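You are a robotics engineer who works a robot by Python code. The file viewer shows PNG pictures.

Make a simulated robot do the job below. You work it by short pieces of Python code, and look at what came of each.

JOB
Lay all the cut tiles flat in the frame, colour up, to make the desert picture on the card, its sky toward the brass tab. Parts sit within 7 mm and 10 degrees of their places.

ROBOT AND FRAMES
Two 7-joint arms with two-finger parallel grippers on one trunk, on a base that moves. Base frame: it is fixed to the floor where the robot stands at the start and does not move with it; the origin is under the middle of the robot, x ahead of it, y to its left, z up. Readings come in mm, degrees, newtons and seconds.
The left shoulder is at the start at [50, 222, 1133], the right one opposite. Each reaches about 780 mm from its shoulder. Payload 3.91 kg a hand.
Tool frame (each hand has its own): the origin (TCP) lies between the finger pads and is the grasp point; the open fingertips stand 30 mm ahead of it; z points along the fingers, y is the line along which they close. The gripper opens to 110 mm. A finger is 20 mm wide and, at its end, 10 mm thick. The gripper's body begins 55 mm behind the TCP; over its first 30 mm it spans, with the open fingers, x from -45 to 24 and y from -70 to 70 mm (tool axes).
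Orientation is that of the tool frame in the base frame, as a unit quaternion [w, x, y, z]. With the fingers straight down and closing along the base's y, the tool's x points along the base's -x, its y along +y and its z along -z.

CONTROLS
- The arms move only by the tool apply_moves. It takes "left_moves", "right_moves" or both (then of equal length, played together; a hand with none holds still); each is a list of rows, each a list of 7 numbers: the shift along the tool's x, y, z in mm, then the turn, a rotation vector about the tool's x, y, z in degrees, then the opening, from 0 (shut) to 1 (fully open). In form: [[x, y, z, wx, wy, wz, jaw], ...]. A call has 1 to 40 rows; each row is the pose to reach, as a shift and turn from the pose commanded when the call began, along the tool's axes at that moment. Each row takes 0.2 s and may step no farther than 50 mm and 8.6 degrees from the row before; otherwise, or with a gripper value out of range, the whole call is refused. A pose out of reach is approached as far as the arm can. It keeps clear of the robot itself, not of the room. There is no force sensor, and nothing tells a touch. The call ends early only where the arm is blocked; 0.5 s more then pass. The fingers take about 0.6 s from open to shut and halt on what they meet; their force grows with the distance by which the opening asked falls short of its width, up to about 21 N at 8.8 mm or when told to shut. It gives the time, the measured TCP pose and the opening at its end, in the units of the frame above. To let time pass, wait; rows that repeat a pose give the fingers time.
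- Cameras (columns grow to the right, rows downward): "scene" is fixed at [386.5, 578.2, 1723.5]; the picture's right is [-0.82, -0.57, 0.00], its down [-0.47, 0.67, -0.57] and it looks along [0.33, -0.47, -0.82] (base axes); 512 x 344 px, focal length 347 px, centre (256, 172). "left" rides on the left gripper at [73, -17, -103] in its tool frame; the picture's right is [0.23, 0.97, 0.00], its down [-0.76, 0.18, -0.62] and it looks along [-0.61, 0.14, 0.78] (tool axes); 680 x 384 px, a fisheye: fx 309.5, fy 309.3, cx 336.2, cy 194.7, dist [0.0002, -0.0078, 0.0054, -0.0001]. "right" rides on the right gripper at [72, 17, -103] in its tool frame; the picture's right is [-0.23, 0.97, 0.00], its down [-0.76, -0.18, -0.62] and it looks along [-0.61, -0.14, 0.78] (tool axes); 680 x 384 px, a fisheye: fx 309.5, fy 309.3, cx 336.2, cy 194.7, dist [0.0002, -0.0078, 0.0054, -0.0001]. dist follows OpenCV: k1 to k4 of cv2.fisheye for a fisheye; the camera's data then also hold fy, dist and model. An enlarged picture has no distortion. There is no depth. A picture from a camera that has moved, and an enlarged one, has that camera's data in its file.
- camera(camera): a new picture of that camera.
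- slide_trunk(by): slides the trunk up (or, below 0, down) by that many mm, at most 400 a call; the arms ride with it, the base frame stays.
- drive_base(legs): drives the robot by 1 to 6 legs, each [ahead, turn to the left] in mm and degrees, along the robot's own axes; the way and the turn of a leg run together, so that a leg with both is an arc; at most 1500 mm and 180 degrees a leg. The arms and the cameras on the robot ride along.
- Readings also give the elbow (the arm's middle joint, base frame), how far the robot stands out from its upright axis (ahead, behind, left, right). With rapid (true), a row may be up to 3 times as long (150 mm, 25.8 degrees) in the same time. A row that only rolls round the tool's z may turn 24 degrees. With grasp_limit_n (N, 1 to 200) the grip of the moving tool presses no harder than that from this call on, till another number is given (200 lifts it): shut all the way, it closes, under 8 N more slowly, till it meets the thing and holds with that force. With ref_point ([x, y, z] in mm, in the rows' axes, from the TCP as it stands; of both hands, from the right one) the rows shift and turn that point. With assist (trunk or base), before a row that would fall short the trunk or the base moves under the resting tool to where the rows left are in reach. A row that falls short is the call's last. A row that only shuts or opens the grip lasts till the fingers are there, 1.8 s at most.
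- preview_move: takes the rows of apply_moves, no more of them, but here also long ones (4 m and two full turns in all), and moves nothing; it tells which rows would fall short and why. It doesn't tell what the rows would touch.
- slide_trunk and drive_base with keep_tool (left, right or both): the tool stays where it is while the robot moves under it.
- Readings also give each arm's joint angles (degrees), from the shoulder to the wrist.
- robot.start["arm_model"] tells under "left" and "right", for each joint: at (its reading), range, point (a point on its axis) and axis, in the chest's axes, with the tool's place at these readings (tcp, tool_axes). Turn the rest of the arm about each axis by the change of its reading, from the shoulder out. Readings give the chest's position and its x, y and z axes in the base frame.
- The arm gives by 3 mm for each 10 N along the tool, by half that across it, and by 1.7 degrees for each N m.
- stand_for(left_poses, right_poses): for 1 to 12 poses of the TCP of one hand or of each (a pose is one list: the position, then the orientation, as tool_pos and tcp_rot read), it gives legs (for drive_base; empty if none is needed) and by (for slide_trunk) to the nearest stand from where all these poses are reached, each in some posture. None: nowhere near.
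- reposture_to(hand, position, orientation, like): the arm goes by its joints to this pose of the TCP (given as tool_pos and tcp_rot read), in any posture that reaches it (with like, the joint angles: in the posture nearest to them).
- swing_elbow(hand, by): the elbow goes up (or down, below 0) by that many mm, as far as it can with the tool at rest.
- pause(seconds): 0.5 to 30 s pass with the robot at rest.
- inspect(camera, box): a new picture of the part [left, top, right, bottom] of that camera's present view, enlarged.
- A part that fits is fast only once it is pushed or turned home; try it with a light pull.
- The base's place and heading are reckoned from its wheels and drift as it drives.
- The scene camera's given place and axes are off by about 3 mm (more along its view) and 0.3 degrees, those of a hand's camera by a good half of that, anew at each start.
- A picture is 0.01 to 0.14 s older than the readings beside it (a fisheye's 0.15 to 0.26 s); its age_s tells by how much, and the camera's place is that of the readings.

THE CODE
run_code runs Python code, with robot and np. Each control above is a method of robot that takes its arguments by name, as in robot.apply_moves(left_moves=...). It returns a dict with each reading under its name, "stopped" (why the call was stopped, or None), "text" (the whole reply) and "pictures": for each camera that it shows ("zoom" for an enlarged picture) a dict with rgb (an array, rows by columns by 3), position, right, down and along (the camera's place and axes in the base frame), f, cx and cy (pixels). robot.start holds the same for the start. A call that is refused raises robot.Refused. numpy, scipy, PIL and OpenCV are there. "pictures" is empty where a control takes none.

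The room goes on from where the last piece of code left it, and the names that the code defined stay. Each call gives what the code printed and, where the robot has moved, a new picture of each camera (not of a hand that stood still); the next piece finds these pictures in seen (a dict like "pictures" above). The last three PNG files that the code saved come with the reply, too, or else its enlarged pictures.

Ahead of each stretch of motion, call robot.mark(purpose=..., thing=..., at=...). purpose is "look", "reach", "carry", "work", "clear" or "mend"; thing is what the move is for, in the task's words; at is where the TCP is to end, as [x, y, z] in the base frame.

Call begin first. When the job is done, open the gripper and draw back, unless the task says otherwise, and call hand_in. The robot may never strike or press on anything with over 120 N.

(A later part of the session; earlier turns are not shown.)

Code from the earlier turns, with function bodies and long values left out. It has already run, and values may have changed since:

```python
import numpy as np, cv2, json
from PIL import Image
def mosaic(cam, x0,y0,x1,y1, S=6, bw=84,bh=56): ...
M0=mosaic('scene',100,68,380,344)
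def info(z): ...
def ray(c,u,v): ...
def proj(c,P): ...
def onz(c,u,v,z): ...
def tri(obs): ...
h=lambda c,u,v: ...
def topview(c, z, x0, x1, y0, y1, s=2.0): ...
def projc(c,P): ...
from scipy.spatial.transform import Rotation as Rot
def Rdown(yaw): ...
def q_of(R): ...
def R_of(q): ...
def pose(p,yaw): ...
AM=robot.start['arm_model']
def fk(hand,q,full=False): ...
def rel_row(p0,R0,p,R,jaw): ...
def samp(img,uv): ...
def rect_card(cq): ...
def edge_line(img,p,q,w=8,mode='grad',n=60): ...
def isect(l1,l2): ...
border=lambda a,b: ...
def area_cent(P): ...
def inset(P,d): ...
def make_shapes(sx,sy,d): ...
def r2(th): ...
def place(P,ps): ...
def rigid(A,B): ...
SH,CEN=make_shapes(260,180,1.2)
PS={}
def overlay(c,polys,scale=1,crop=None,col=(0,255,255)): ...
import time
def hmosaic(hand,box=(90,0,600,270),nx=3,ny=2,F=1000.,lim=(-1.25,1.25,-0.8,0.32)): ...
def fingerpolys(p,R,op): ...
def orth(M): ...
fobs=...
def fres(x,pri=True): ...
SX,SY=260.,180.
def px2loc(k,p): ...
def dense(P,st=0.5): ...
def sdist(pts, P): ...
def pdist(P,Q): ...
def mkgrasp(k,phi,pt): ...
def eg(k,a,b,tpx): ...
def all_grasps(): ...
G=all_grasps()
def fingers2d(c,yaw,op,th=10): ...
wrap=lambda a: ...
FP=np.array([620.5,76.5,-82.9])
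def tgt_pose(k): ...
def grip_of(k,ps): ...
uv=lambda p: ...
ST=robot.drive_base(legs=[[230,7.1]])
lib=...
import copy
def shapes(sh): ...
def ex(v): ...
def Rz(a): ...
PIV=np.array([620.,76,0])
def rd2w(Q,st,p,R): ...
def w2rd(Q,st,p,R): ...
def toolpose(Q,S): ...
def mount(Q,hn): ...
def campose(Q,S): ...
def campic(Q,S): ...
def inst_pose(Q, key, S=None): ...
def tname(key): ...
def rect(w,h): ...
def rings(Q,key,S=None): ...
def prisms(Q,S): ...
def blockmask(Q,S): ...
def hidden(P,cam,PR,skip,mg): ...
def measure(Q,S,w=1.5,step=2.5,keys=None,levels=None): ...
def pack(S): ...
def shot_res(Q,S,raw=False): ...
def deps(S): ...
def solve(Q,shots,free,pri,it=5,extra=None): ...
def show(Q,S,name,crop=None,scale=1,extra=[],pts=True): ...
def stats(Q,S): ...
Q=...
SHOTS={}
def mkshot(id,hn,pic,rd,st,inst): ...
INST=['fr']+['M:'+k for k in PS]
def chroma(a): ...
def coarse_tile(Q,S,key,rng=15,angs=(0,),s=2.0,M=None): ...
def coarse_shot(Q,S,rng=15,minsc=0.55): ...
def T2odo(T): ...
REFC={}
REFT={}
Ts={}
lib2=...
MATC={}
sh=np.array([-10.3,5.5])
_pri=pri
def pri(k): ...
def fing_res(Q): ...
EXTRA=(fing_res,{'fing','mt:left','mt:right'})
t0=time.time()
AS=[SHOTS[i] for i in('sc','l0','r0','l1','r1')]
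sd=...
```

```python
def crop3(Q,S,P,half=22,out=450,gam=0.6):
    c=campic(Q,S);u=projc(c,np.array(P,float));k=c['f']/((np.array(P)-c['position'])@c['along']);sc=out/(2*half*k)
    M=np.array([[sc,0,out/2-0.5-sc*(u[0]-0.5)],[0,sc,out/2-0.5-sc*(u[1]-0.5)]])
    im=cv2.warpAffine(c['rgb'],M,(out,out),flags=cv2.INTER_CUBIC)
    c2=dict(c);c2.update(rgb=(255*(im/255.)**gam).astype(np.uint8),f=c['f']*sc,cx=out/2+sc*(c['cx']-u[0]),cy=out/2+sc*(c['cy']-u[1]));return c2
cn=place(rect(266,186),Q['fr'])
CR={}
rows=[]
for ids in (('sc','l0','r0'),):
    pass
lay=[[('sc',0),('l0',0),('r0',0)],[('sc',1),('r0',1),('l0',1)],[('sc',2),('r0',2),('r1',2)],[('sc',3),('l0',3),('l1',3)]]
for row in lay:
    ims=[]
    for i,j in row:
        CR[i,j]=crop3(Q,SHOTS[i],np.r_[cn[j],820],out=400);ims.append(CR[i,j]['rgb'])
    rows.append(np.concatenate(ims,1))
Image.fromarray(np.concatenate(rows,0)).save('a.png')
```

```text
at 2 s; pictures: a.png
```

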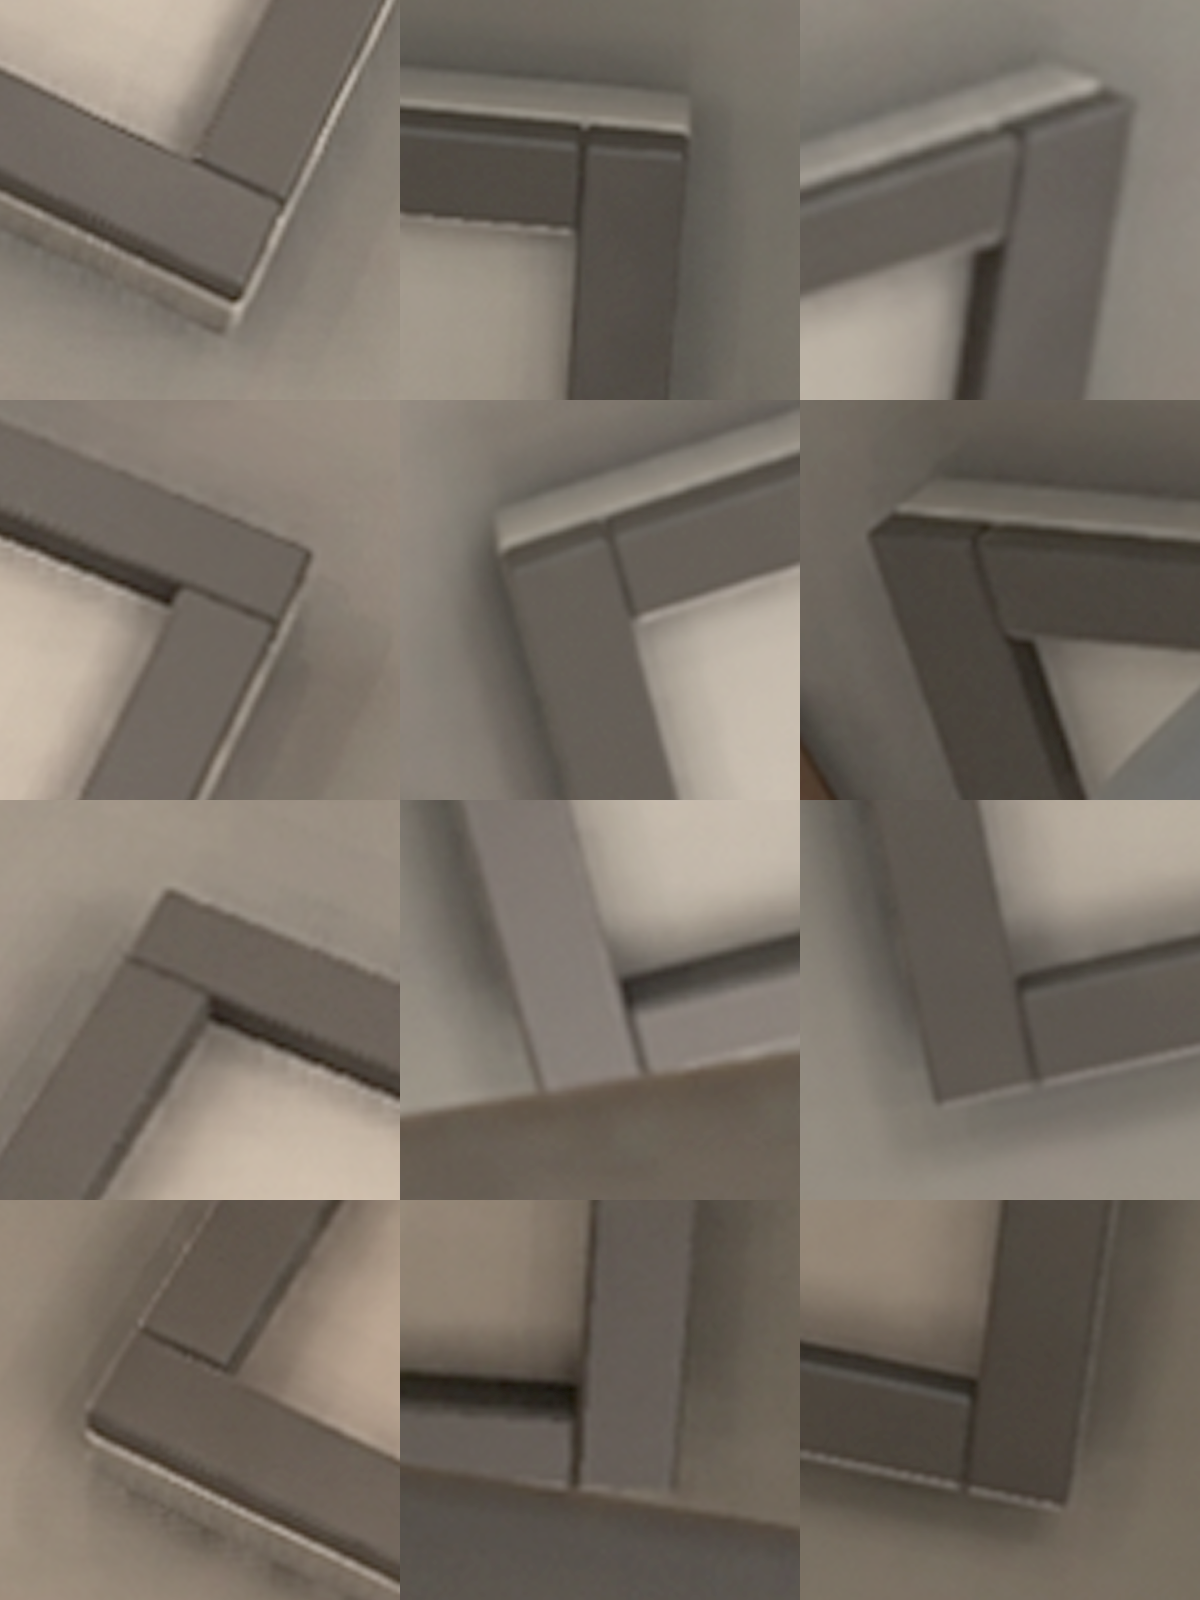

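```python
cs={0:[('sc',195,157),('l0',177,232),('r0',203,243)],1:[('sc',181,186),('r0',236,220),('l0',208,236)],2:[('sc',211,196),('r0',235,213),('r1',220,193)],3:[('sc',228,170),('l0',176,215),('l1',173,197)]}
X=[]
for j,o in cs.items():
    x,e=tri([(CR[i,j],u,v) for i,u,v in o]);X.append(x);print(j,x.round(1),e)
X=np.array(X);print([np.linalg.norm(X[i]-X[(i+1)%4]).round(1) for i in range(4)])
print(tri([(CR['sc',2],211,219),(CR['r0',2],220,185)]))
Q['fr']=rigid(rect(262,182),X[:,:2]);Q['frd'][:]=[262,182,12,8,X[:,2].mean()-Q['zm'][0]]
for w in(0.9,0.6):
    for S in AS: measure(Q,S,w,step=4)
    sd=solve(Q,AS,[k for k in Q if k!='odo:A'],pri,it=3,extra=EXTRA)
    print({k:Q[k].round(2).tolist() for k in('shape','thk','zm','frd','fr')})
for S in AS:print(stats(Q,S))
```

```text
0 [501.7 201.1 824.7] [0.1, 0.4, 0.4]
1 [534.3 -57.8 824.6] [0.4, 0.5, 0.2]
2 [714.7 -34.9 825.5] [0.1, 0.3, 0.4]
3 [681.9 223.8 825. ] [0.1, 0.1, 0.1]
[np.float64(261.0), np.float64(181.9), np.float64(260.7), np.float64(181.6)]
(array([714.6464961 , -35.17355207, 820.96418098]), [0.0, 0.0])
{'shape': [259.43, 179.81, 0.77], 'thk': [9.16, 2.62], 'zm': [812.11], 'frd': [261.38, 181.84, 11.62, 8.32, 13.02], 'fr': [607.86, 82.94, -82.78]}
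{'shape': [259.41, 179.78, 0.78], 'thk': [9.15, 2.62], 'zm': [812.26], 'frd': [261.31, 181.78, 11.12, 8.34, 13.07], 'fr': [607.75, 82.93, -82.79]}
sc band n399 -0.01/0.13 bot n435 -0.01/0.41 ib n55 0.02/0.08 it n78 0.00/0.32 ot n77 0.13/0.41 top n546 -0.02/0.15
l0 band n126 0.02/0.23 bot n153 -0.10/0.32 it n37 -0.25/0.37 ot n23 1.70/2.52 top n183 0.00/0.13
r0 band n177 0.02/0.26 bot n223 0.00/0.17 ib n21 -0.02/0.09 it n68 0.14/0.27 ot n50 1.72/2.54 top n168 0.01/0.13
l1 band n237 0.08/0.23 bot n254 0.01/0.38 ib n43 0.03/0.10 it n68 -0.01/0.14 ot n41 -0.33/0.50 top n354 0.00/0.15
r1 band n298 0.01/0.18 bot n324 0.02/0.35 ib n68 0.01/0.07 it n47 -0.02/0.08 ot n65 -0.22/1.25 top n350 0.03/0.13
at 2 s; pictures: none, as the robot has not moved
```

```python
lib=lib.replace("+(['ot'] if fc<-0.02 or fc>0.3 else [])","");exec(lib)
for S in AS: measure(Q,S,0.6,step=4)
Q['frd'][2]=12
sd=solve(Q,AS,[k for k in Q if k!='odo:A'],pri,it=4,extra=EXTRA)
print({k:Q[k].round(2).tolist() for k in('shape','thk','zm','frd','fr','mt:left','mt:right')})
CARD=np.array([onz(campic(Q,SHOTS['sc']),709,873,812.5),onz(campic(Q,SHOTS['sc']),987,455,812.5),[0,0,0],[0,0,0]]);e=CARD[1]-CARD[0];e/=np.linalg.norm(e)
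for j,px,b in((3,(318,555),CARD[0]),(2,(666,156),CARD[1])):
    o,d=ray(campic(Q,SHOTS['sc']),*px);CARD[j]=o+d*((b-o)@e)/(d@e)
print(CARD.round());CARD_=CARD.copy()
lib3=r'''
def sync():
    global SH,CEN,G,FP,SX,SY
    SH,CEN=shapes(Q['shape']);SX,SY=Q['shape'][:2];G=all_grasps();FP=Q['fr'].copy()
def near(a,ref): return ref+wrap(a-ref)
def yaw_of(R): return np.degrees(np.arctan2(-R[1,0],-R[0,0]))
ZM=lambda:Q['zm'][0]
ZT=lambda:Q['zm'][0]+Q['thk'][0]
ZF=lambda:Q['zm'][0]+Q['frd'][3]
def sm(t): t=np.clip(t,0,1);return 0.5-0.5*np.cos(np.pi*t)
def traj(a,b,ztop=None,lead=1.6,tail=1.6,vmax=42,wmax=17,via=None):
    # a,b: [x,y,z,yaw,opening]; rise, traverse and descent overlap in time
    a=np.array(a,float);b=np.array(b,float)
    if ztop is None: ztop=max(a[2],b[2])
    up=ztop-a[2];dn=ztop-b[2];d=np.linalg.norm(b[:2]-a[:2])*(1.15 if via is not None else 1)
    nt=max(3,1.57*d/vmax,1.57*abs(b[3]-a[3])/wmax)
    nu=max(3.5,1.57*up/28);nd=max(3.5,1.57*dn/28)
    if up<3:lead=0
    if dn<3:tail=0
    for _ in range(20):
        T=max(lead+nt+tail,(nu if up>=3 else 0)+(nd if dn>=3 else 0)-0.5);N=int(np.ceil(T));t=np.arange(1,N+1)*T/N
        L=sm((t-lead)/(T-tail-lead));P=a+L[:,None]*(b-a)
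        if via is not None: P[:,:2]+=(4*L*(1-L))[:,None]*(np.array(via)-(a[:2]+b[:2])/2)
        P[:,2]=a[2]+up*sm(t/(nu if up>=3 else T))-dn*sm((t-(T-nd))/nd if dn>=3 else t/T)
        if np.linalg.norm(np.diff(np.r_[[a],P][:,:3],axis=0),axis=1).max()<48:break
        nt=max(nt,T-lead-tail)+0.7
    return P
def line(a,b,n): a=np.array(a,float);return a+sm(np.arange(1,n+1)/n)[:,None]*(np.array(b,float)-a)
def torows(hn,P):
    p0,R0=CMDP[hn]
    return [[float(v) for v in rel_row(p0,R0,q[:3],Rdown(q[3]),np.clip(q[4]/110,0,1))] for q in P]
def pad(P,n): return np.r_[P,np.repeat(P[-1:],n-len(P),0)]
def go(left=None,right=None,check=True,**kw):
    global ST
    Ps={h:np.array(P) for h,P in(('left',left),('right',right)) if P is not None};n=max(len(P) for P in Ps.values())
    args={h+'_moves':torows(h,pad(P,n)) for h,P in Ps.items()}
    if check:
        r=robot.preview_move(**args)
        if 'every row is in reach' not in r['text']: raise RuntimeError(r['text'])
    ST=robot.apply_moves(**args,**kw)
    for h,P in Ps.items(): CMD[h]=P[-1].copy();CMDP[h]=(P[-1,:3].copy(),Rdown(P[-1,3]))
    if ST['stopped']: print(ST['text']);raise RuntimeError('stopped: '+str(ST['stopped']))
    return ST
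def rdpose(hn):
    p,R=rd2w(Q,STAND,np.array(ST[hn+'_tool_pos']),R_of(ST[hn+'_tcp_rot']));return p,R
def mark(purpose,thing,p):
    q,_=w2rd(Q,STAND,np.array(p[:3],float),np.eye(3));robot.mark(purpose=purpose,thing=thing,at=[round(float(v),1) for v in q])
def pick_pose(k,yref,dz=0,depth=None):
    c,y=grip_of(k,Q['M:'+k]);y=yref+(y-yref+90)%180-90
    return np.array([c[0],c[1],ZT()-(DEPTH if depth is None else depth)+30+dz,y,G[k]['w']+MARG.get(k,12)])
def plan_place(k,ypick,yref,dz=0):
    c,y=grip_of(k,tgt_pose(k));y=near(ypick+FP[2]-Q['M:'+k][2],yref)
    return np.array([c[0],c[1],ZF()+Q['thk'][0]-DEPTH+30+dz,y,0])
def chain(hn,poses):
    P=[];a=CMD[hn]
    for b in poses:
        n=max(1,int(np.ceil(abs(b[3]-a[3])/60)),int(np.linalg.norm(b[:3]-a[:3])/150));P+=[a+(b-a)*(i+1)/n for i in range(n)];a=b
    return robot.preview_move(**{hn+'_moves':torows(hn,P)})['text']
'''
exec(lib3);sync();DEPTH=3.7;MARG={};STAND='A';CMD={};CMDP={}
for hn,i in(('left','l1'),('right','r1')):
    p,R=toolpose(Q,SHOTS[i]);CMDP[hn]=(p,R);CMD[hn]=np.r_[p,yaw_of(R),110];print(hn,CMD[hn].round(2),Rot.from_matrix(R@Rdown(yaw_of(R)).T).as_rotvec(degrees=True).round(2))
NAME=dict(sand1='left sand tile',sand2='right sand tile',brown='brown ground tile',red1='left red mesa tile',red2='right red mesa tile',or1='left orange tile',or2='middle orange tile',or3='thin orange ray tile',or4='top orange ray tile',or5='right orange tile',pink1='left pink ray tile',pink2='right pink ray tile',sun='yellow sun tile',purple='purple sky tile',blue1='first blue sky tile',blue2='second blue sky tile',blue3='third blue sky tile',blue4='fourth blue sky tile',blue5='corner blue sky tile',trunk='green cactus trunk tile',armL='left cactus arm tile',armR='right cactus arm tile')
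YW=dict(brown=(-95,-263),sand1=(-144,-263),armR=(-231,-173),or5=(-80,-173),red2=(-79,-83),pink2=(-268,-101),
 sand2=(-83,-83),blue2=(16,7),or2=(-79,97),armL=(-86,7),purple=(-85,-83),pink1=(-176,-57),blue4=(18,20),or4=(-78,-91),trunk=(1,-173))
for k,(y1,y2) in YW.items():
    hn='right' if k in('brown','sand1','armR','or5','red2','pink2') else 'left'
    a=pick_pose(k,y1,40);b=plan_place(k,a[3],y2,30)
    print(k,a.round(),b.round(),chain(hn,[a,pick_pose(k,y1),a,b,plan_place(k,a[3],y2)]))
```

```text
{'shape': [259.38, 179.8, 0.77], 'thk': [9.15, 2.62], 'zm': [812.22], 'frd': [261.27, 181.8, 12.0, 8.38, 13.2], 'fr': [607.78, 82.95, -82.79], 'mt:left': [-1.72, 0.25, 0.04, -0.04, -0.06, 0.16], 'mt:right': [0.8, 1.26, -1.33, 0.02, -0.0, -0.21]}
[[745. 249. 812.]
 [783. -49. 812.]
 [978. -24. 951.]
 [942. 274. 949.]]
left [ 547.37  257.52 1133.38    7.1   110.  ] [ 0.02 -0.07  0.  ]
right [ 620.17  -55.74 1133.15    7.02  110.  ] [ 0.04  0.02 -0.  ]
brown [ 570. -131.  888.  -95.   46.] [ 535.   81.  886. -263.    0.] right hand would fall short: row 6, 7 (row 6: joint 7 at its end (1 is at the shoulder); short by 14.0 mm and 59.0 degrees; another posture of the arm reaches the last pose; with assist the robot looks for a place from which the rows are in reach)
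sand1 [ 640. -240.  888. -144.   46.] [ 525.  164.  886. -263.    0.] right hand would fall short: row 6, 7 (row 6: joint 7 at its end (1 is at the shoulder); short by 56.0 mm and 80.0 degrees; another posture of the arm reaches the last pose; with assist the robot looks for a place from which the rows are in reach)
armR [ 756. -219.  888. -232.   30.] [ 641.  103.  886. -173.    0.] right hand would fall short: row 4, 5, 6, 7, 8 (row 4: joint 7 at its end (1 is at the shoulder); short by 25.0 mm and 91.0 degrees; another posture of the arm reaches the last pose; with assist the robot looks for a place from which the rows are in reach)
or5 [ 722. -115.  888.  -80.   61.] [ 624.  -20.  886. -173.    0.] every row is in reach
red2 [ 646. -117.  888.  -79.   52.] [586.  -9. 886. -83.   0.] every row is in reach
pink2 [ 719. -245.  888. -268.   54.] [ 643.   -1.  886. -101.    0.] right hand would fall short: row 4, 5, 6, 7, 8, 9 (row 4: joint 7 at its end (1 is at the shoulder); short by 21.0 mm and 101.0 degrees; another posture of the arm reaches the last pose; with assist the robot looks for a place from which the rows are in reach)
sand2 [500. 338. 888. -84.  46.] [547.  -9. 886. -83.   0.] every row is in reach
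blue2 [518. 264. 888.  17.  38.] [642. 174. 886.   7.   0.] every row is in reach
or2 [574. 356. 888. -78.  65.] [577. 110. 886.  97.   0.] every row is in reach
armL [684. 384. 888. -86.  30.] [614. 184. 886.   7.   0.] every row is in reach
purple [622. 393. 888. -86.  49.] [687.  21. 886. -83.   0.] every row is in reach
pink1 [ 641.  306.  888. -175.   56.] [637.  61. 886. -57.   0.] left hand would fall short: row 4, 5, 6, 7 (row 4: joint 3, 7 at its end (1 is at the shoulder); short by 10.0 mm and 48.0 degrees; another posture of the arm reaches the last pose; with assist the robot looks for a place from which the rows are in reach)
blue4 [753. 364. 888.  18.  61.] [676.  83. 886.  20.   0.] every row is in reach
or4 [779. 288. 888. -77.  51.] [648.  35. 886. -91.   0.] every row is in reach
trunk [767. 420. 888.   1.  38.] [ 608.  141.  886. -173.    0.] every row is in reach
at 2 s; pictures: scene
```

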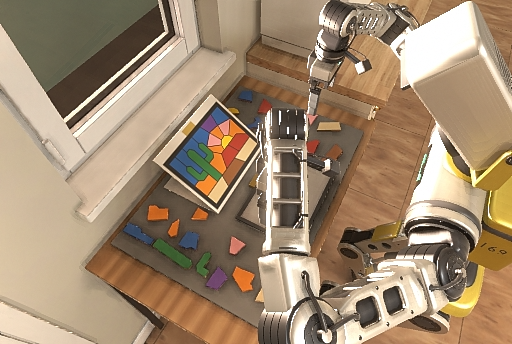

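```python
lib4=r'''
def chest(): return np.array(ST['chest position'],float),orth(np.array(ST['chest axes']).T)
def jac(hn,q):
    m=AM[hn];R=np.eye(3);t=np.zeros(3);ax=[];pt=[]
    for i in range(7):
        a=np.array(m['axis'][i]);a/=np.linalg.norm(a);p=np.array(m['point'][i]);ax.append(R@a);pt.append(R@p+t)
        Ri=cv2.Rodrigues(a*np.radians(q[i]-m['at'][i]))[0];t=R@(p-Ri@p)+t;R=R@Ri
    P=R@np.array(m['tcp'])+t;Rt=R@np.array(m['tool_axes']).T
    ax=np.array(ax);pt=np.array(pt)
    return P,Rt,np.r_[np.cross(ax,P-pt).T,200*ax.T],pt
def ik_follow(hn,q,poses,cp=None,cR=None,null=0.0):
    if cp is None: cp,cR=rd2w(Q,STAND,*chest())
    q=np.array(q,float);out=[];rg=np.array(AM[hn]['range'])
    for b in poses:
        p=cR.T@(b[:3]-cp);R=cR.T@Rdown(b[3])
        for _ in range(12):
            P,Rt,J,pt=jac(hn,q);e=np.r_[p-P,200*Rot.from_matrix(R@Rt.T).as_rotvec()]
            Ji=J.T@np.linalg.inv(J@J.T+4*np.eye(6));dq=np.degrees(Ji@e);q=q+dq*min(1,10/(np.abs(dq).max()+1e-9))
            if np.linalg.norm(e)<0.1:break
        out.append((q.copy(),np.linalg.norm(e),cp+cR@pt[3]))
    return out
def jpath(hn,poses):
    P=[];a=CMD[hn];ix=[]
    for b in poses: P+=list(np.linspace(a,b,12)[1:]);a=b;ix.append(len(P)-1)
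    o=ik_follow(hn,ST[hn+'_joint angles'],P)
    for i in ix: print('  ',P[i][:4].round(),o[i][0].round(),round(o[i][1],1),o[i][2].round())
'''
exec(lib4)
for k in('brown','sand1','armR','pink2','pink1','or2','trunk'):
    y1,y2=YW[k];hn='right' if k in('brown','sand1','armR','or5','red2','pink2') else 'left'
    a=pick_pose(k,y1,40);b=plan_place(k,a[3],y2,30);print(k);jpath(hn,[a,b])
for hn,p in(('right',[756,-219,888]),('right',[535,81,886]),('right',[570,-131,888]),('left',[641,306,888]),('left',[608,141,886])):
    for ys in([-60,-120,-150,-180,-210,-240,-270,-300],[30,60,90,120,150,180,210,240]):
        t=chain(hn,[np.array(p+[y,50.]) for y in [0]+ys]);print(hn,p,ys,t[:150])
```

```text
brown
   [ 570. -131.  888.  -95.] [  78.   57.  -89.  130. -101.   87.   -4.] 0.0 [ 505. -412. 1095.]
   [ 535.   81.  886. -263.] [  68.   11.  -81.  110. -109.  102.  185.] 0.0 [ 578. -199. 1023.]
sand1
   [ 640. -240.  888. -144.] [ 78.  70. -88. 116. -97.  84.  17.] 0.0 [ 450. -455. 1110.]
   [ 525.  164.  886. -263.] [  73.   -5.  -85.   94. -107.   97.  187.] 0.0 [ 575. -118. 1047.]
armR
   [ 756. -219.  888. -232.] [ 82.  51. -89.  85. -94.  85.  93.] 0.0 [ 526. -391. 1107.]
   [ 641.  103.  886. -173.] [ 83.   8. -92.  85. -97.  87.  78.] 0.0 [ 596. -181. 1096.]
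pink2
   [ 719. -245.  888. -268.] [ 84.  60. -92.  95. -94.  83. 130.] 0.0 [ 495. -423. 1114.]
   [ 643.   -1.  886. -101.] [ 86.  27. -96. 102. -95.  83.   3.] 0.0 [ 586. -282. 1111.]
pink1
   [ 641.  306.  888. -175.] [  91.   51. -101.  101.   88.  -79. -132.] 0.0 [ 421.  485. 1131.]
   [637.  61. 886. -57.] [ 87.  13. -97.  92.  87. -82.  15.] 0.0 [ 532.  327. 1117.]
or2
   [574. 356. 888. -78.] [  96.   67. -108.  114.   87.  -78.  -38.] 0.0 [ 348.  524. 1141.]
   [577. 110. 886.  97.] [  90.   25. -101.  112.   86.  -80.  177.] 0.0 [ 508.  386. 1127.]
trunk
   [767. 420. 888.   1.] [  90.   34. -106.   47.  101.  -79.    6.] 0.0 [ 483.  425. 1130.]
   [ 608.  141.  886. -173.] [  94.   28. -105.  107.   89.  -76. -101.] 0.0 [ 500.  400. 1146.]
right [756, -219, 888] [-60, -120, -150, -180, -210, -240, -270, -300] right hand would fall short: row 6, 7, 8, 9, 10 (row 6: joint 7 at its end (1 is at the shoulder); short by 0.0 mm and 147.0 degrees; another posture 
right [756, -219, 888] [30, 60, 90, 120, 150, 180, 210, 240] right hand would fall short: row 4, 5, 6, 7, 8, 9 (row 4: joint 7 at its end (1 is at the shoulder); short by 2.0 mm and 27.0 degrees; another posture
right [535, 81, 886] [-60, -120, -150, -180, -210, -240, -270, -300] right hand would fall short: row 5, 6, 7, 8 (row 5: joint 7 at its end (1 is at the shoulder); short by 0.0 mm and 80.0 degrees; another posture of th
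right [535, 81, 886] [30, 60, 90, 120, 150, 180, 210, 240] right hand would fall short: row 5, 6, 7, 8 (row 5: joint 7 at its end (1 is at the shoulder); short by 0.0 mm and 20.0 degrees; another posture of th
right [570, -131, 888] [-60, -120, -150, -180, -210, -240, -270, -300] right hand would fall short: row 5, 6, 7, 8, 9 (row 5: joint 7 at its end (1 is at the shoulder); short by 1.0 mm and 103.0 degrees; another posture o
right [570, -131, 888] [30, 60, 90, 120, 150, 180, 210, 240] right hand would fall short: row 4, 5, 6, 7, 8 (row 4: joint 7 at its end (1 is at the shoulder); short by 0.0 mm and 15.0 degrees; another posture of
left [641, 306, 888] [-60, -120, -150, -180, -210, -240, -270, -300] left hand would fall short: row 5, 6, 7 (row 5: joint 6, 7 at its end (1 is at the shoulder); short by 1.0 mm and 39.0 degrees; another posture of the
left [641, 306, 888] [30, 60, 90, 120, 150, 180, 210, 240] left hand would fall short: row 6, 7, 8 (row 6: joint 3, 7 at its end (1 is at the shoulder); short by 1.0 mm and 15.0 degrees; another posture of the
left [608, 141, 886] [-60, -120, -150, -180, -210, -240, -270, -300] left hand would fall short: row 5, 6, 7 (row 5: joint 3, 7 at its end (1 is at the shoulder); short by 2.0 mm and 62.0 degrees; another posture of the
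left [608, 141, 886] [30, 60, 90, 120, 150, 180, 210, 240] left hand would fall short: row 5, 6, 7, 8 (row 5: joint 3, 7 at its end (1 is at the shoulder); short by 1.0 mm and 3.0 degrees; another posture of t
at 2 s; pictures: scene
```

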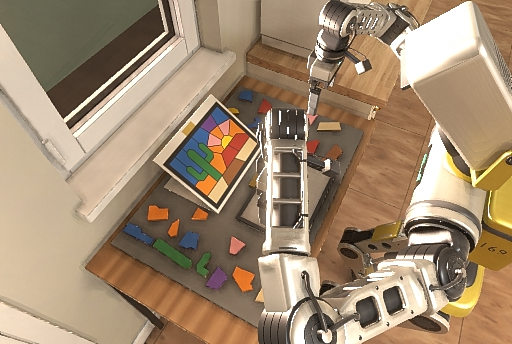

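```python
lib3=lib3.replace("""    p0,R0=CMDP[hn]
    return [[float(v) for v in rel_row(p0,R0,q[:3],Rdown(q[3]),np.clip(q[4]/110,0,1))] for q in P]""",
"""    a=CMD[hn];R0=Rdown(a[3])
    return [[float(v) for v in list(R0.T@(q[:3]-a[:3]))+[0,0,a[3]-q[3],np.clip(q[4]/110,0,1)]] for q in P]""")
exec(lib3)
for k,opts in dict(brown=[(-95,-263),(-95,97),(85,-83),(-275,-83)],sand1=[(-144,-263),(36,-83)],armR=[(-231,-173),(-51,7)],pink2=[(-268,-101),(-88,79),(-88,-281)],pink1=[(-176,-57),(4,123)],or2=[(-79,97),(101,-83),(-79,-263)]).items():
  for y1,y2 in opts:
    hn='right' if k in('brown','sand1','armR','or5','red2','pink2') else 'left'
    a=pick_pose(k,y1,40);b=plan_place(k,a[3],y2,30)
    print(k,y1,y2,chain(hn,[a,pick_pose(k,y1),a,b,plan_place(k,a[3],y2)])[:170])
```

```text
brown -95 -263 every row is in reach
brown -95 97 every row is in reach
brown 85 -83 right hand would fall short: row 2, 3, 4 (row 2: joint 7 at its end (1 is at the shoulder); short by 26.0 mm and 9.0 degrees; another posture of the arm reaches the last 
brown -275 -83 every row is in reach
sand1 -144 -263 right hand would fall short: row 7 (row 7: joint 6, 7 at its end (1 is at the shoulder); short by 14.0 mm and 4.0 degrees; another posture of the arm reaches the last pos
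sand1 36 -83 every row is in reach
armR -231 -173 every row is in reach
armR -51 7 every row is in reach
pink2 -268 -101 every row is in reach
pink2 -88 79 right hand would fall short: row 7, 8 (row 7: joint 7 at its end (1 is at the shoulder); short by 7.0 mm and 5.0 degrees; another posture of the arm reaches the last pose
pink2 -88 -281 every row is in reach
pink1 -176 -57 every row is in reach
pink1 4 123 left hand would fall short: row 6 (row 6: joint 3, 7 at its end (1 is at the shoulder); short by 12.0 mm and 1.0 degrees; another posture of the arm reaches the last pose
or2 -79 97 every row is in reach
or2 101 -83 every row is in reach
or2 -79 -263 left hand would fall short: row 8, 9 (row 8: joint 7 at its end (1 is at the shoulder); short by 16.0 mm and 12.0 degrees; another posture of the arm reaches the last pos
at 2 s; pictures: scene
```

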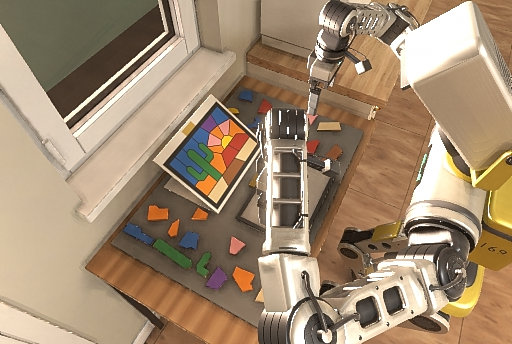

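```python
lib5=r'''
def shot(id,hn,maxd=330):
    pic=hmosaic(hn,box=(110,0,570,262),nx=3,ny=2,lim=(-1.0,1.0,-0.78,0.28))
    inst=[k for k in INST if k[0]!='H' or HELD.get(hn)==k]
    S=mkshot(id,hn,pic,ST,STAND,inst);S['p']=(S['p1']+S['pc']+S['R']@PCOFF[hn])/2;S['maxd']=maxd;S['cmd']=CMD[hn].copy()
    return S
def est(S):
    p,R=toolpose(Q,S);y=near(yaw_of(R),S['cmd'][3]);return np.r_[p,y],Rot.from_matrix(R@Rdown(y).T).as_rotvec(degrees=True)[:2]
def report(S):
    e,t=est(S);print(stats(Q,S));print('  actual-cmd',(e-S['cmd'][:4]).round(2),'tilt',t.round(2),'vis-read',Q['S:'+S['id']].round(2),'op',S['op'],'tips over mat %.2f'%(e[2]-30-ZM()))
def fitshot(S,free=(),ws=(2.0,1.0,0.6),others=(),pr=None):
    for w in ws:
        S['rob']=max(0.2,w/4);measure(Q,S,w,levels=('top','it','ib','band') if w>1.2 else None)
        sd=solve(Q,[S]+list(others),['S:'+x['id'] for x in [S]+list(others)]+list(free),pr or pri,it=3)
    return sd
'''
exec(lib5);HELD={};PCOFF={'left':np.zeros(3),'right':np.zeros(3)}
aL=pick_pose('sand2',-83,28);aR=pick_pose('sand1',36,40)
PL=line(CMD['left'],aL,13);PR_=line(CMD['right'],aR,13)
print(np.abs(np.diff(PL,axis=0)).max(0),np.abs(np.diff(PR_,axis=0)).max(0))
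mark('reach',NAME['sand2'],pick_pose('sand2',-83))
go(left=PL,right=PR_);print(ST['text'])
```

```text
[ 5.65239965  9.64877436 31.06348134 10.92239288  7.67302691] [ 2.3621775  22.24777569 29.58855607  3.48595458  7.67784073]
Traceback (most recent call last):
  File "code26", line 23, in <module>
    go(left=PL,right=PR_);print(ST['text'])
    ~~^^^^^^^^^^^^^^^^^^^
Refused: row 5 steps farther than a row can; nothing moved
at 2 s; pictures: scene
```

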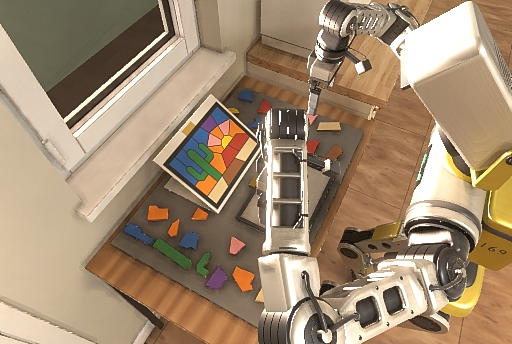

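```python
lib6=r'''
def trap(t,T,r):
    # smooth trapezoid: progress 0..1 over T rows, ramps of r rows
    r=min(r,T/2);t=np.clip(t,0,T);v=1/(T-r)
    f=lambda x:v*(x/2-r/(2*np.pi)*np.sin(np.pi*x/r))
    return np.where(t<r,f(t),np.where(t>T-r,1-f(T-t),v*(r/2+t-r)))
def okrows(a,P):
    D=np.diff(np.r_[[a],P],axis=0);return np.linalg.norm(D[:,:3],axis=1).max()<46 and np.abs(D[:,3]).max()<8.45
def glide(a,b,n=3):
    a=np.array(a,float);b=np.array(b,float)
    while True:
        P=a+trap(np.arange(1,n+1),n,min(4,n/2))[:,None]*(b-a)
        if okrows(a,P):return P
        n+=1
def traj(a,b,ztop=None,lead=1.6,tail=1.4,via=None,n=5):
    a=np.array(a,float);b=np.array(b,float)
    if ztop is None: ztop=max(a[2],b[2])
    up=ztop-a[2];dn=ztop-b[2]
    nu=max(3.5,1.57*up/26);nd=max(3.5,1.57*dn/26)
    if up<3:lead=0
    if dn<3:tail=0
    N=max(n,int(np.ceil((nu if up>=3 else 0)+(nd if dn>=3 else 0)-0.5)),int(np.ceil(lead+tail+3+np.linalg.norm(b[:2]-a[:2])/45)))
    while True:
        t=np.arange(1,N+1.);L=trap(t-lead,N-tail-lead,3.5);P=a+L[:,None]*(b-a)
        if via is not None: P[:,:2]+=(4*L*(1-L))[:,None]*(np.array(via)-(a[:2]+b[:2])/2)
        P[:,2]=a[2]+up*sm(t/(nu if up>=3 else N))-dn*sm((t-(N-nd))/nd if dn>=3 else t/N)
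        if okrows(a,P):return P
        N+=1
'''
exec(lib6)
PL=glide(CMD['left'],aL);PR_=glide(CMD['right'],aR,len(PL));print(len(PL))
mark('reach',NAME['sand2'],pick_pose('sand2',-83))
go(left=PL,right=PR_);print(ST['text'])
```

```text
15
t: 5.7
left_tool_pos: [500.8, 337.6, 875.3]
left_tcp_rot: [0.0, 0.665, 0.747, 0.0]
left_opening: 47.4
left_joint angles: [94.4, 75.7, -110.1, 131.0, 80.2, -77.3, -34.1]
left_elbow: [305.3, 535.5, 1131.9]
right_tool_pos: [640.7, -240.6, 886.9]
right_tcp_rot: [-0.002, -0.308, 0.952, 0.001]
right_opening: 46.8
right_joint angles: [84.1, 70.3, -93.9, 115.2, -95.6, 82.4, -163.5]
right_elbow: [451.7, -455.0, 1117.3]
left joints allow a turn about the tool's z of: [130.0, -200.0]
right joints allow a turn about the tool's z of: [330.0, 0.0]
trunk travel left (down, up): [-375.0, 107.0]
robot x, y, heading: [223.2, 17.2, 7.0]
stands out: [431.0, 293.0, 571.0, 559.0]
chest position: [223.7, 16.5, 1131.6]
chest axes: [[0.9924, 0.1231, 0.0], [-0.1231, 0.9924, 0.0], [0.0, 0.0, 1.0]]
at 6 s; pictures: scene, right, left
```

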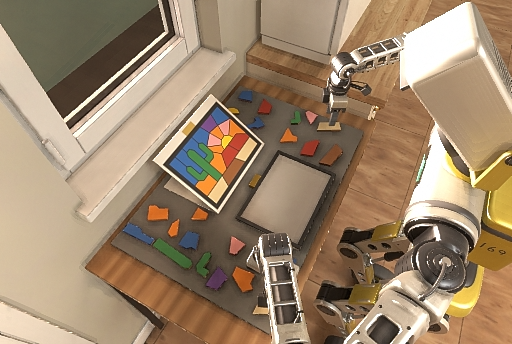

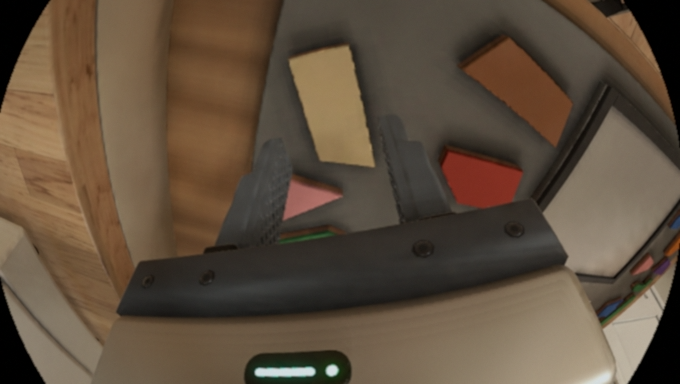

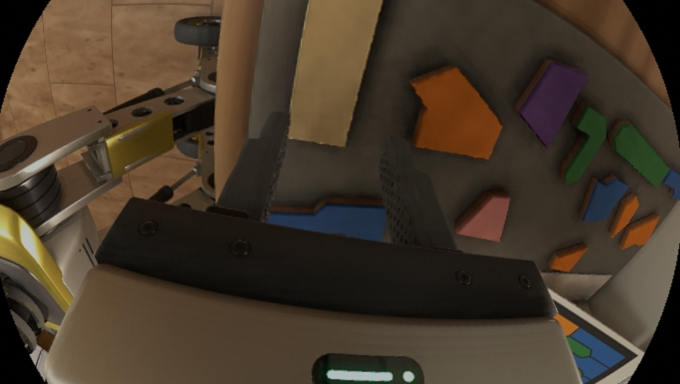

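```python
S1=shot('sand2a','left');S2=shot('sand1a','right')
for S in(S1,S2): fitshot(S,ws=(3,1.5,0.7));report(S)
show(Q,S1,'a.png');show(Q,S2,'b.png')
```

```text
sand2a band n94 0.12/0.28 bot n115 -0.15/0.32 top n107 -0.00/0.10
  actual-cmd [1.18 0.17 0.09 0.12] tilt [-0.14 -0.08] vis-read [ 1.01  0.7  -0.15 -0.11 -0.08  0.01] op 47.4 tips over mat 33.54
sand1a band n56 0.08/0.12 bot n70 -0.06/0.15 it n2 0.14/0.20 top n177 0.14/0.22
  actual-cmd [ 1.87  0.31 -0.44 -0.02] tilt [0.13 0.12] vis-read [ 1.54  0.62 -0.12  0.06 -0.16  0.02] op 46.8 tips over mat 45.01
at 6 s; pictures: a.png, b.png
```

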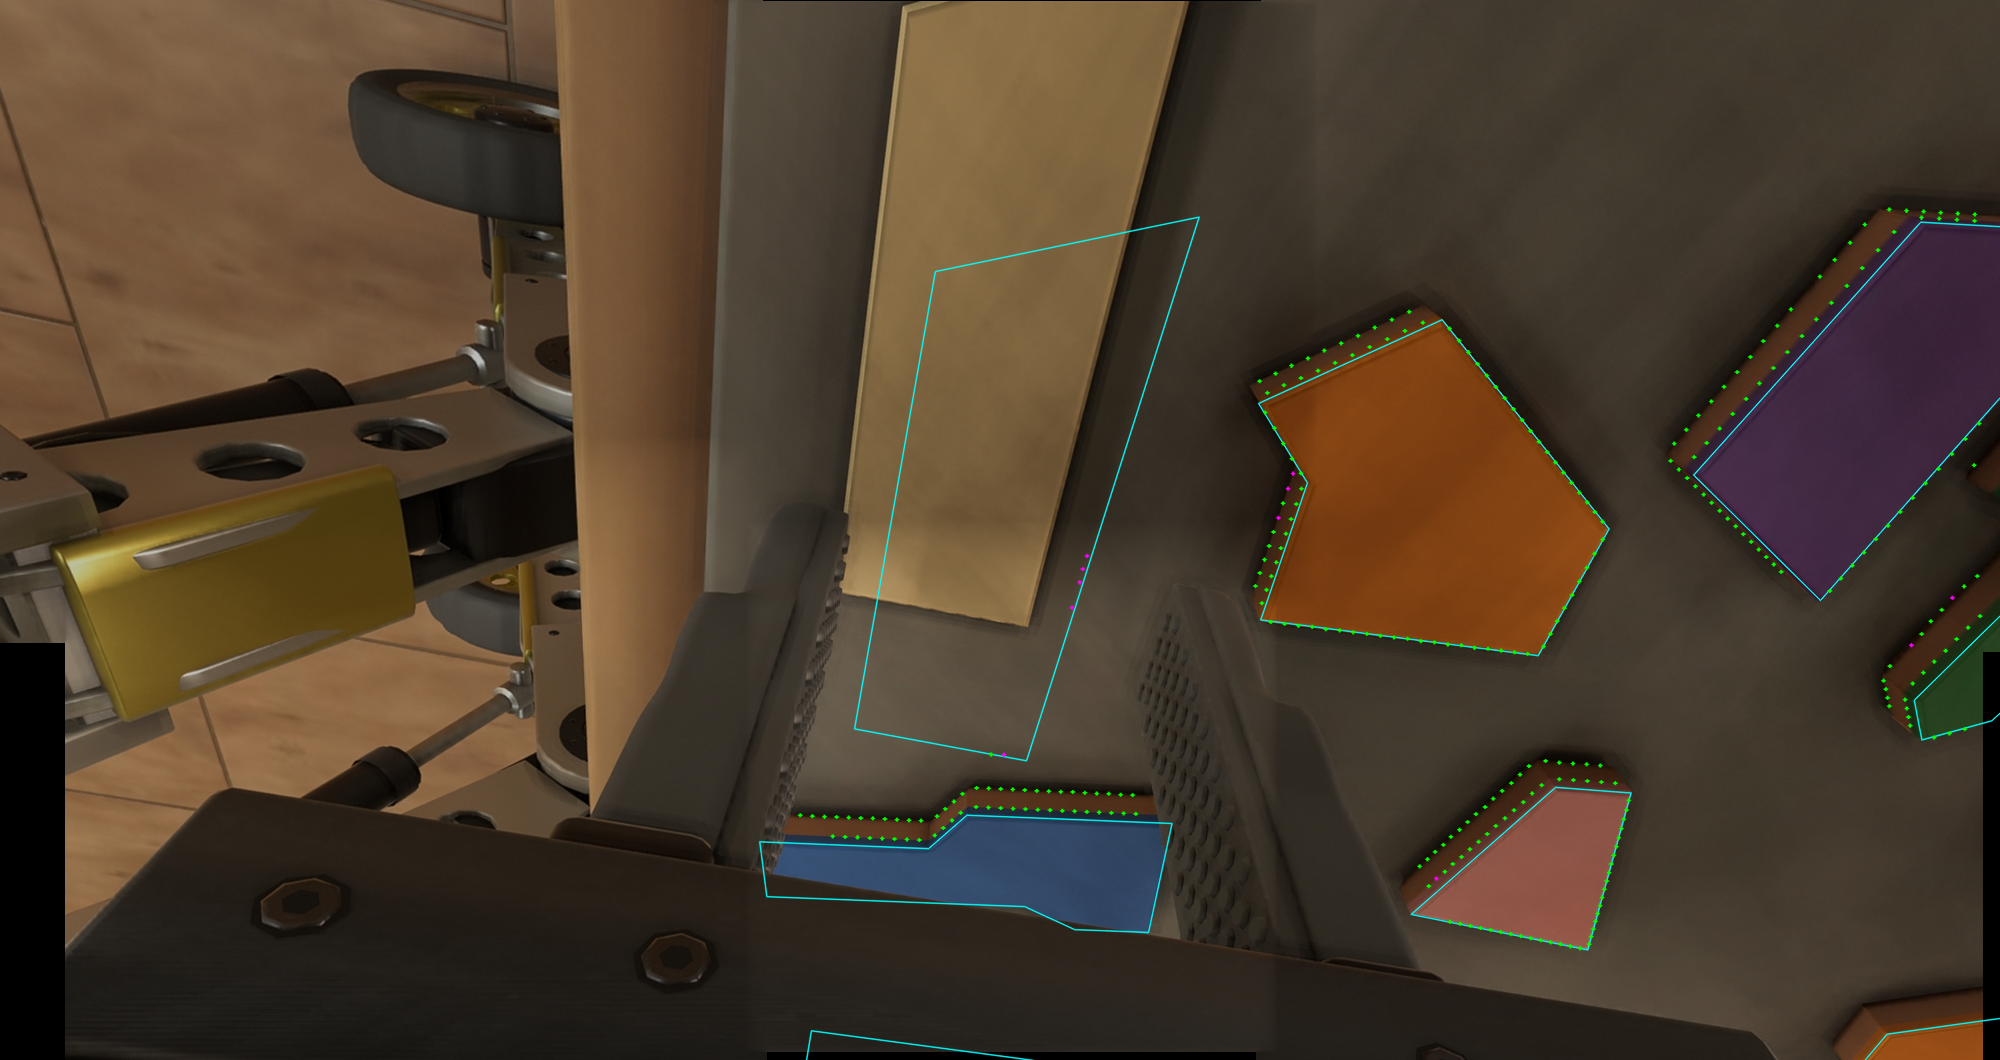

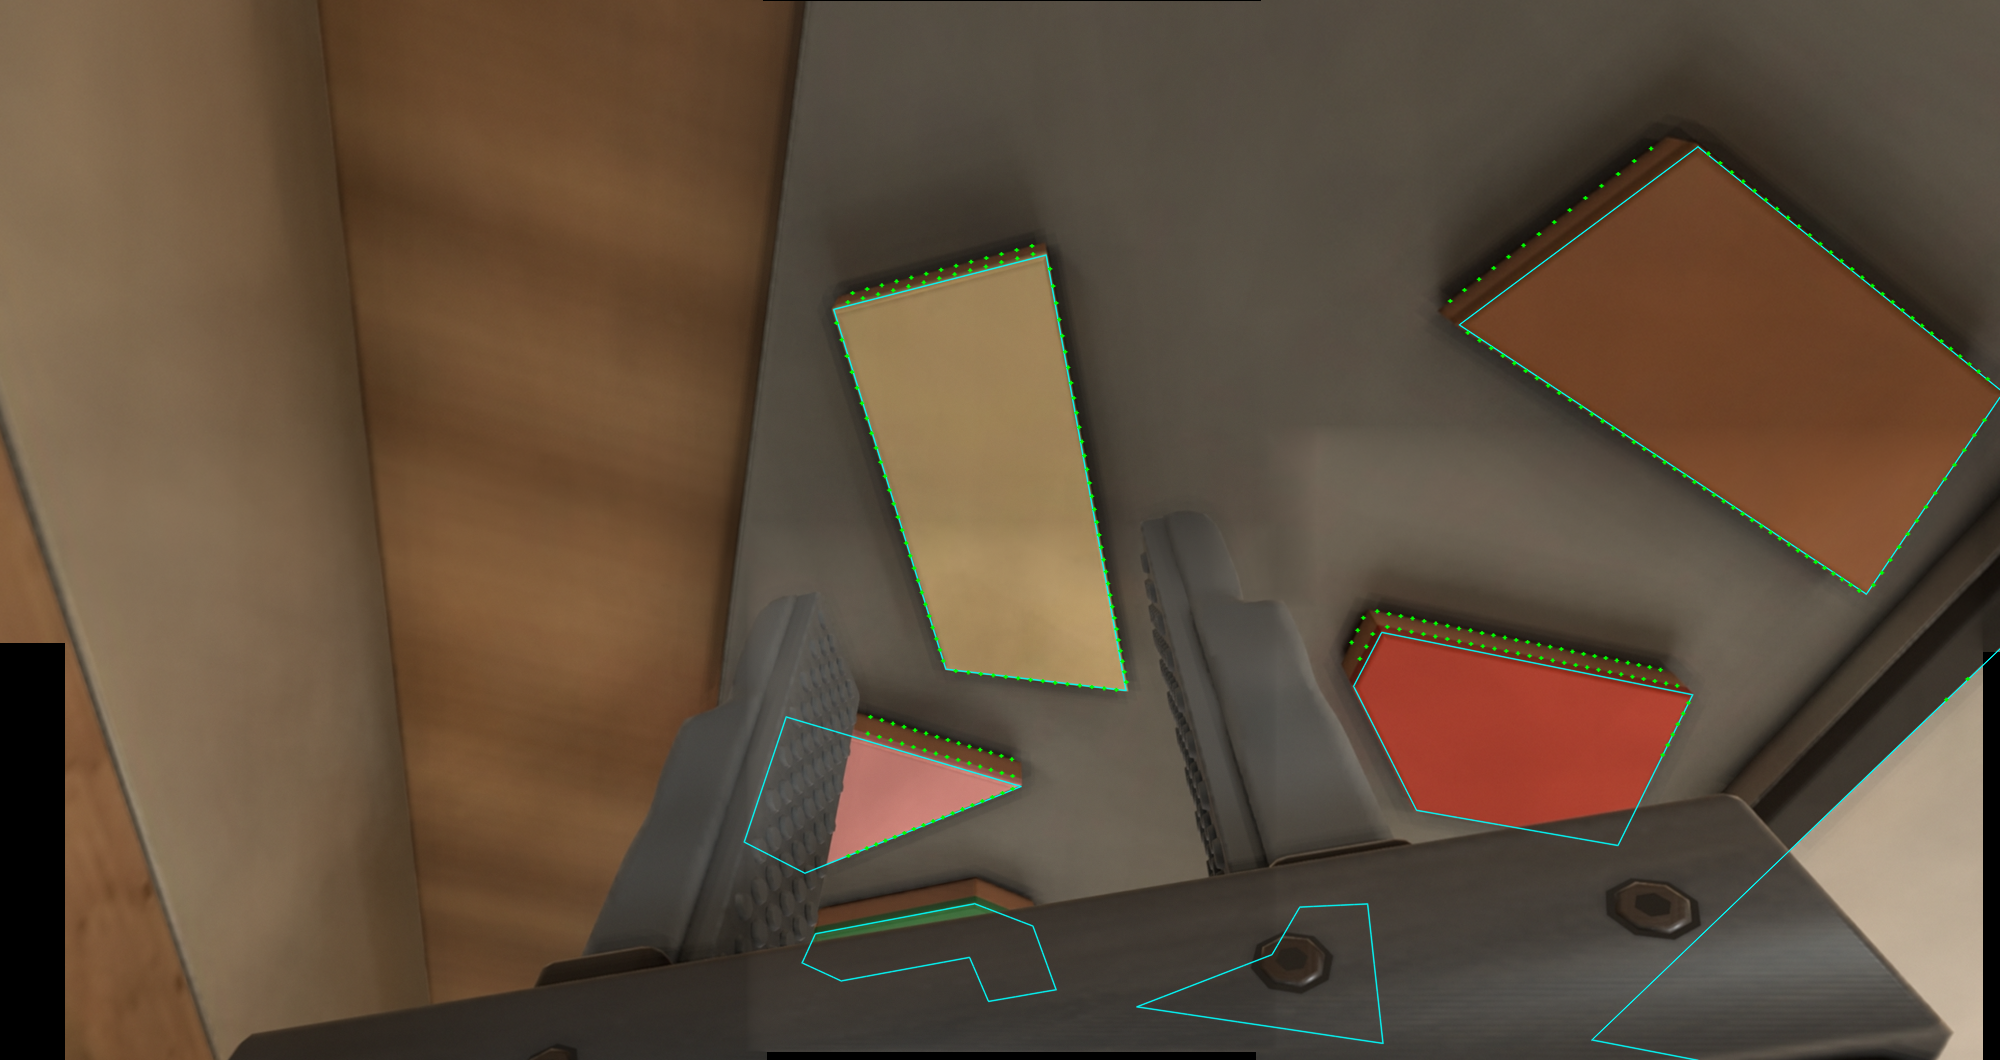

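```python
c=campic(Q,S1)
print([onz(c,u,v,ZT()).round(1) for u,v in((903,8),(843,593),(1030,627))])
print(place(SH['sand2'],Q['M:sand2']).round(1))
z=robot.inspect(camera='scene',box=[222,262,306,318])['pictures']['zoom'];Image.fromarray(z['rgb']).resize((1024,688)).save('a.png')
z=robot.inspect(camera='left',box=[250,0,430,180])['pictures']['zoom'];Image.fromarray(z['rgb']).save('b.png')
```

```text
[array([466.5, 400. , 821.4]), array([479.3, 318.4, 821.4]), array([512.5, 323.1, 821.4])]
[[511.6 391.8]
 [522.6 294.5]
 [488.5 290.6]
 [479.2 372.9]]
at 6 s; pictures: a.png, b.png
```

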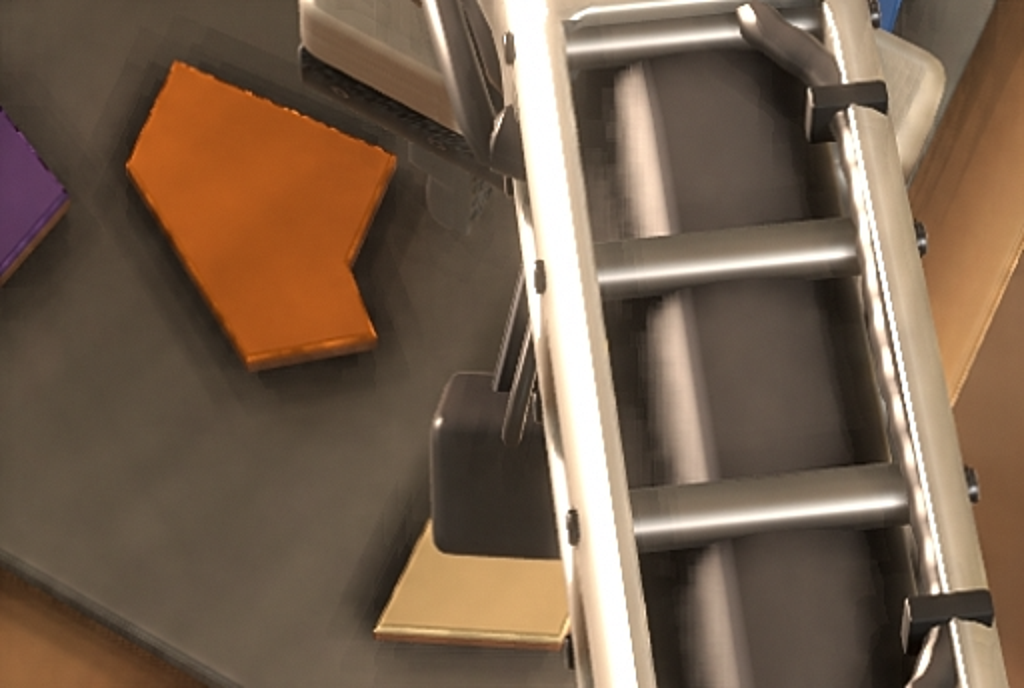

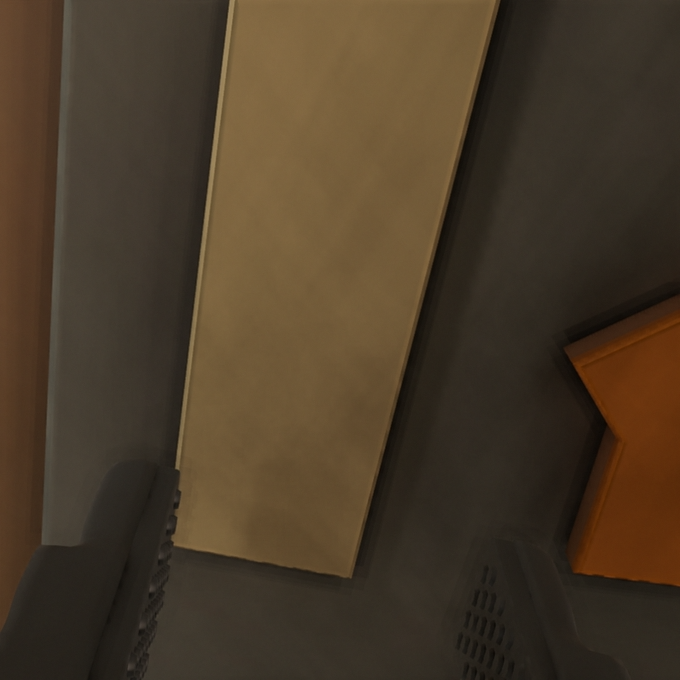

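```python
def zoomat(hn,P,half=20,S=None):
    c=dict(seen[hn]) if S is None else None
    if S is not None:
        c=dict(robot.start['pictures'][hn]);p,R=campose(Q,S);c.update(position=p,right=R[:,0],down=R[:,1],along=R[:,2])
    u=projc(c,np.array(P,float));b=[int(u[0]-half),int(u[1]-half),int(u[0]+half),int(u[1]+half)]
    z=robot.inspect(camera=hn,box=b)['pictures']['zoom']
    z=dict(z);z.update({k:c[k] for k in('position','right','down','along')});return z
def gam(im,g=0.65): return (255*(im/255.)**g).astype(np.uint8)
r=rings(Q,'M:or2');r2_=rings(Q,'M:red2');r3=rings(Q,'M:purple')
zs=[zoomat('left',r['band'][2],26,S1),zoomat('left',r['band'][3],26,S1),zoomat('right',r2_['band'][3],26,S2),zoomat('left',r3['band'][2],26,S1)]
ims=[]
for z,rr in zip(zs,(r,r,r2_,r3)):
    z['rgb']=gam(z['rgb']);im=z['rgb'].copy()
    for L,col in(('top',(0,255,255)),('band',(0,255,0)),('bot',(255,0,255))):
        for u in projc(z,dense(rr[L],3.0)):
            if 0<u[0]<680 and 0<u[1]<680: cv2.circle(im,(int(u[0]),int(u[1])),2,col,-1)
    ims.append(im)
Image.fromarray(np.concatenate([np.concatenate(ims[:2],1),np.concatenate(ims[2:],1)],0)).save('a.png')
```

```text
at 6 s; pictures: a.png
```

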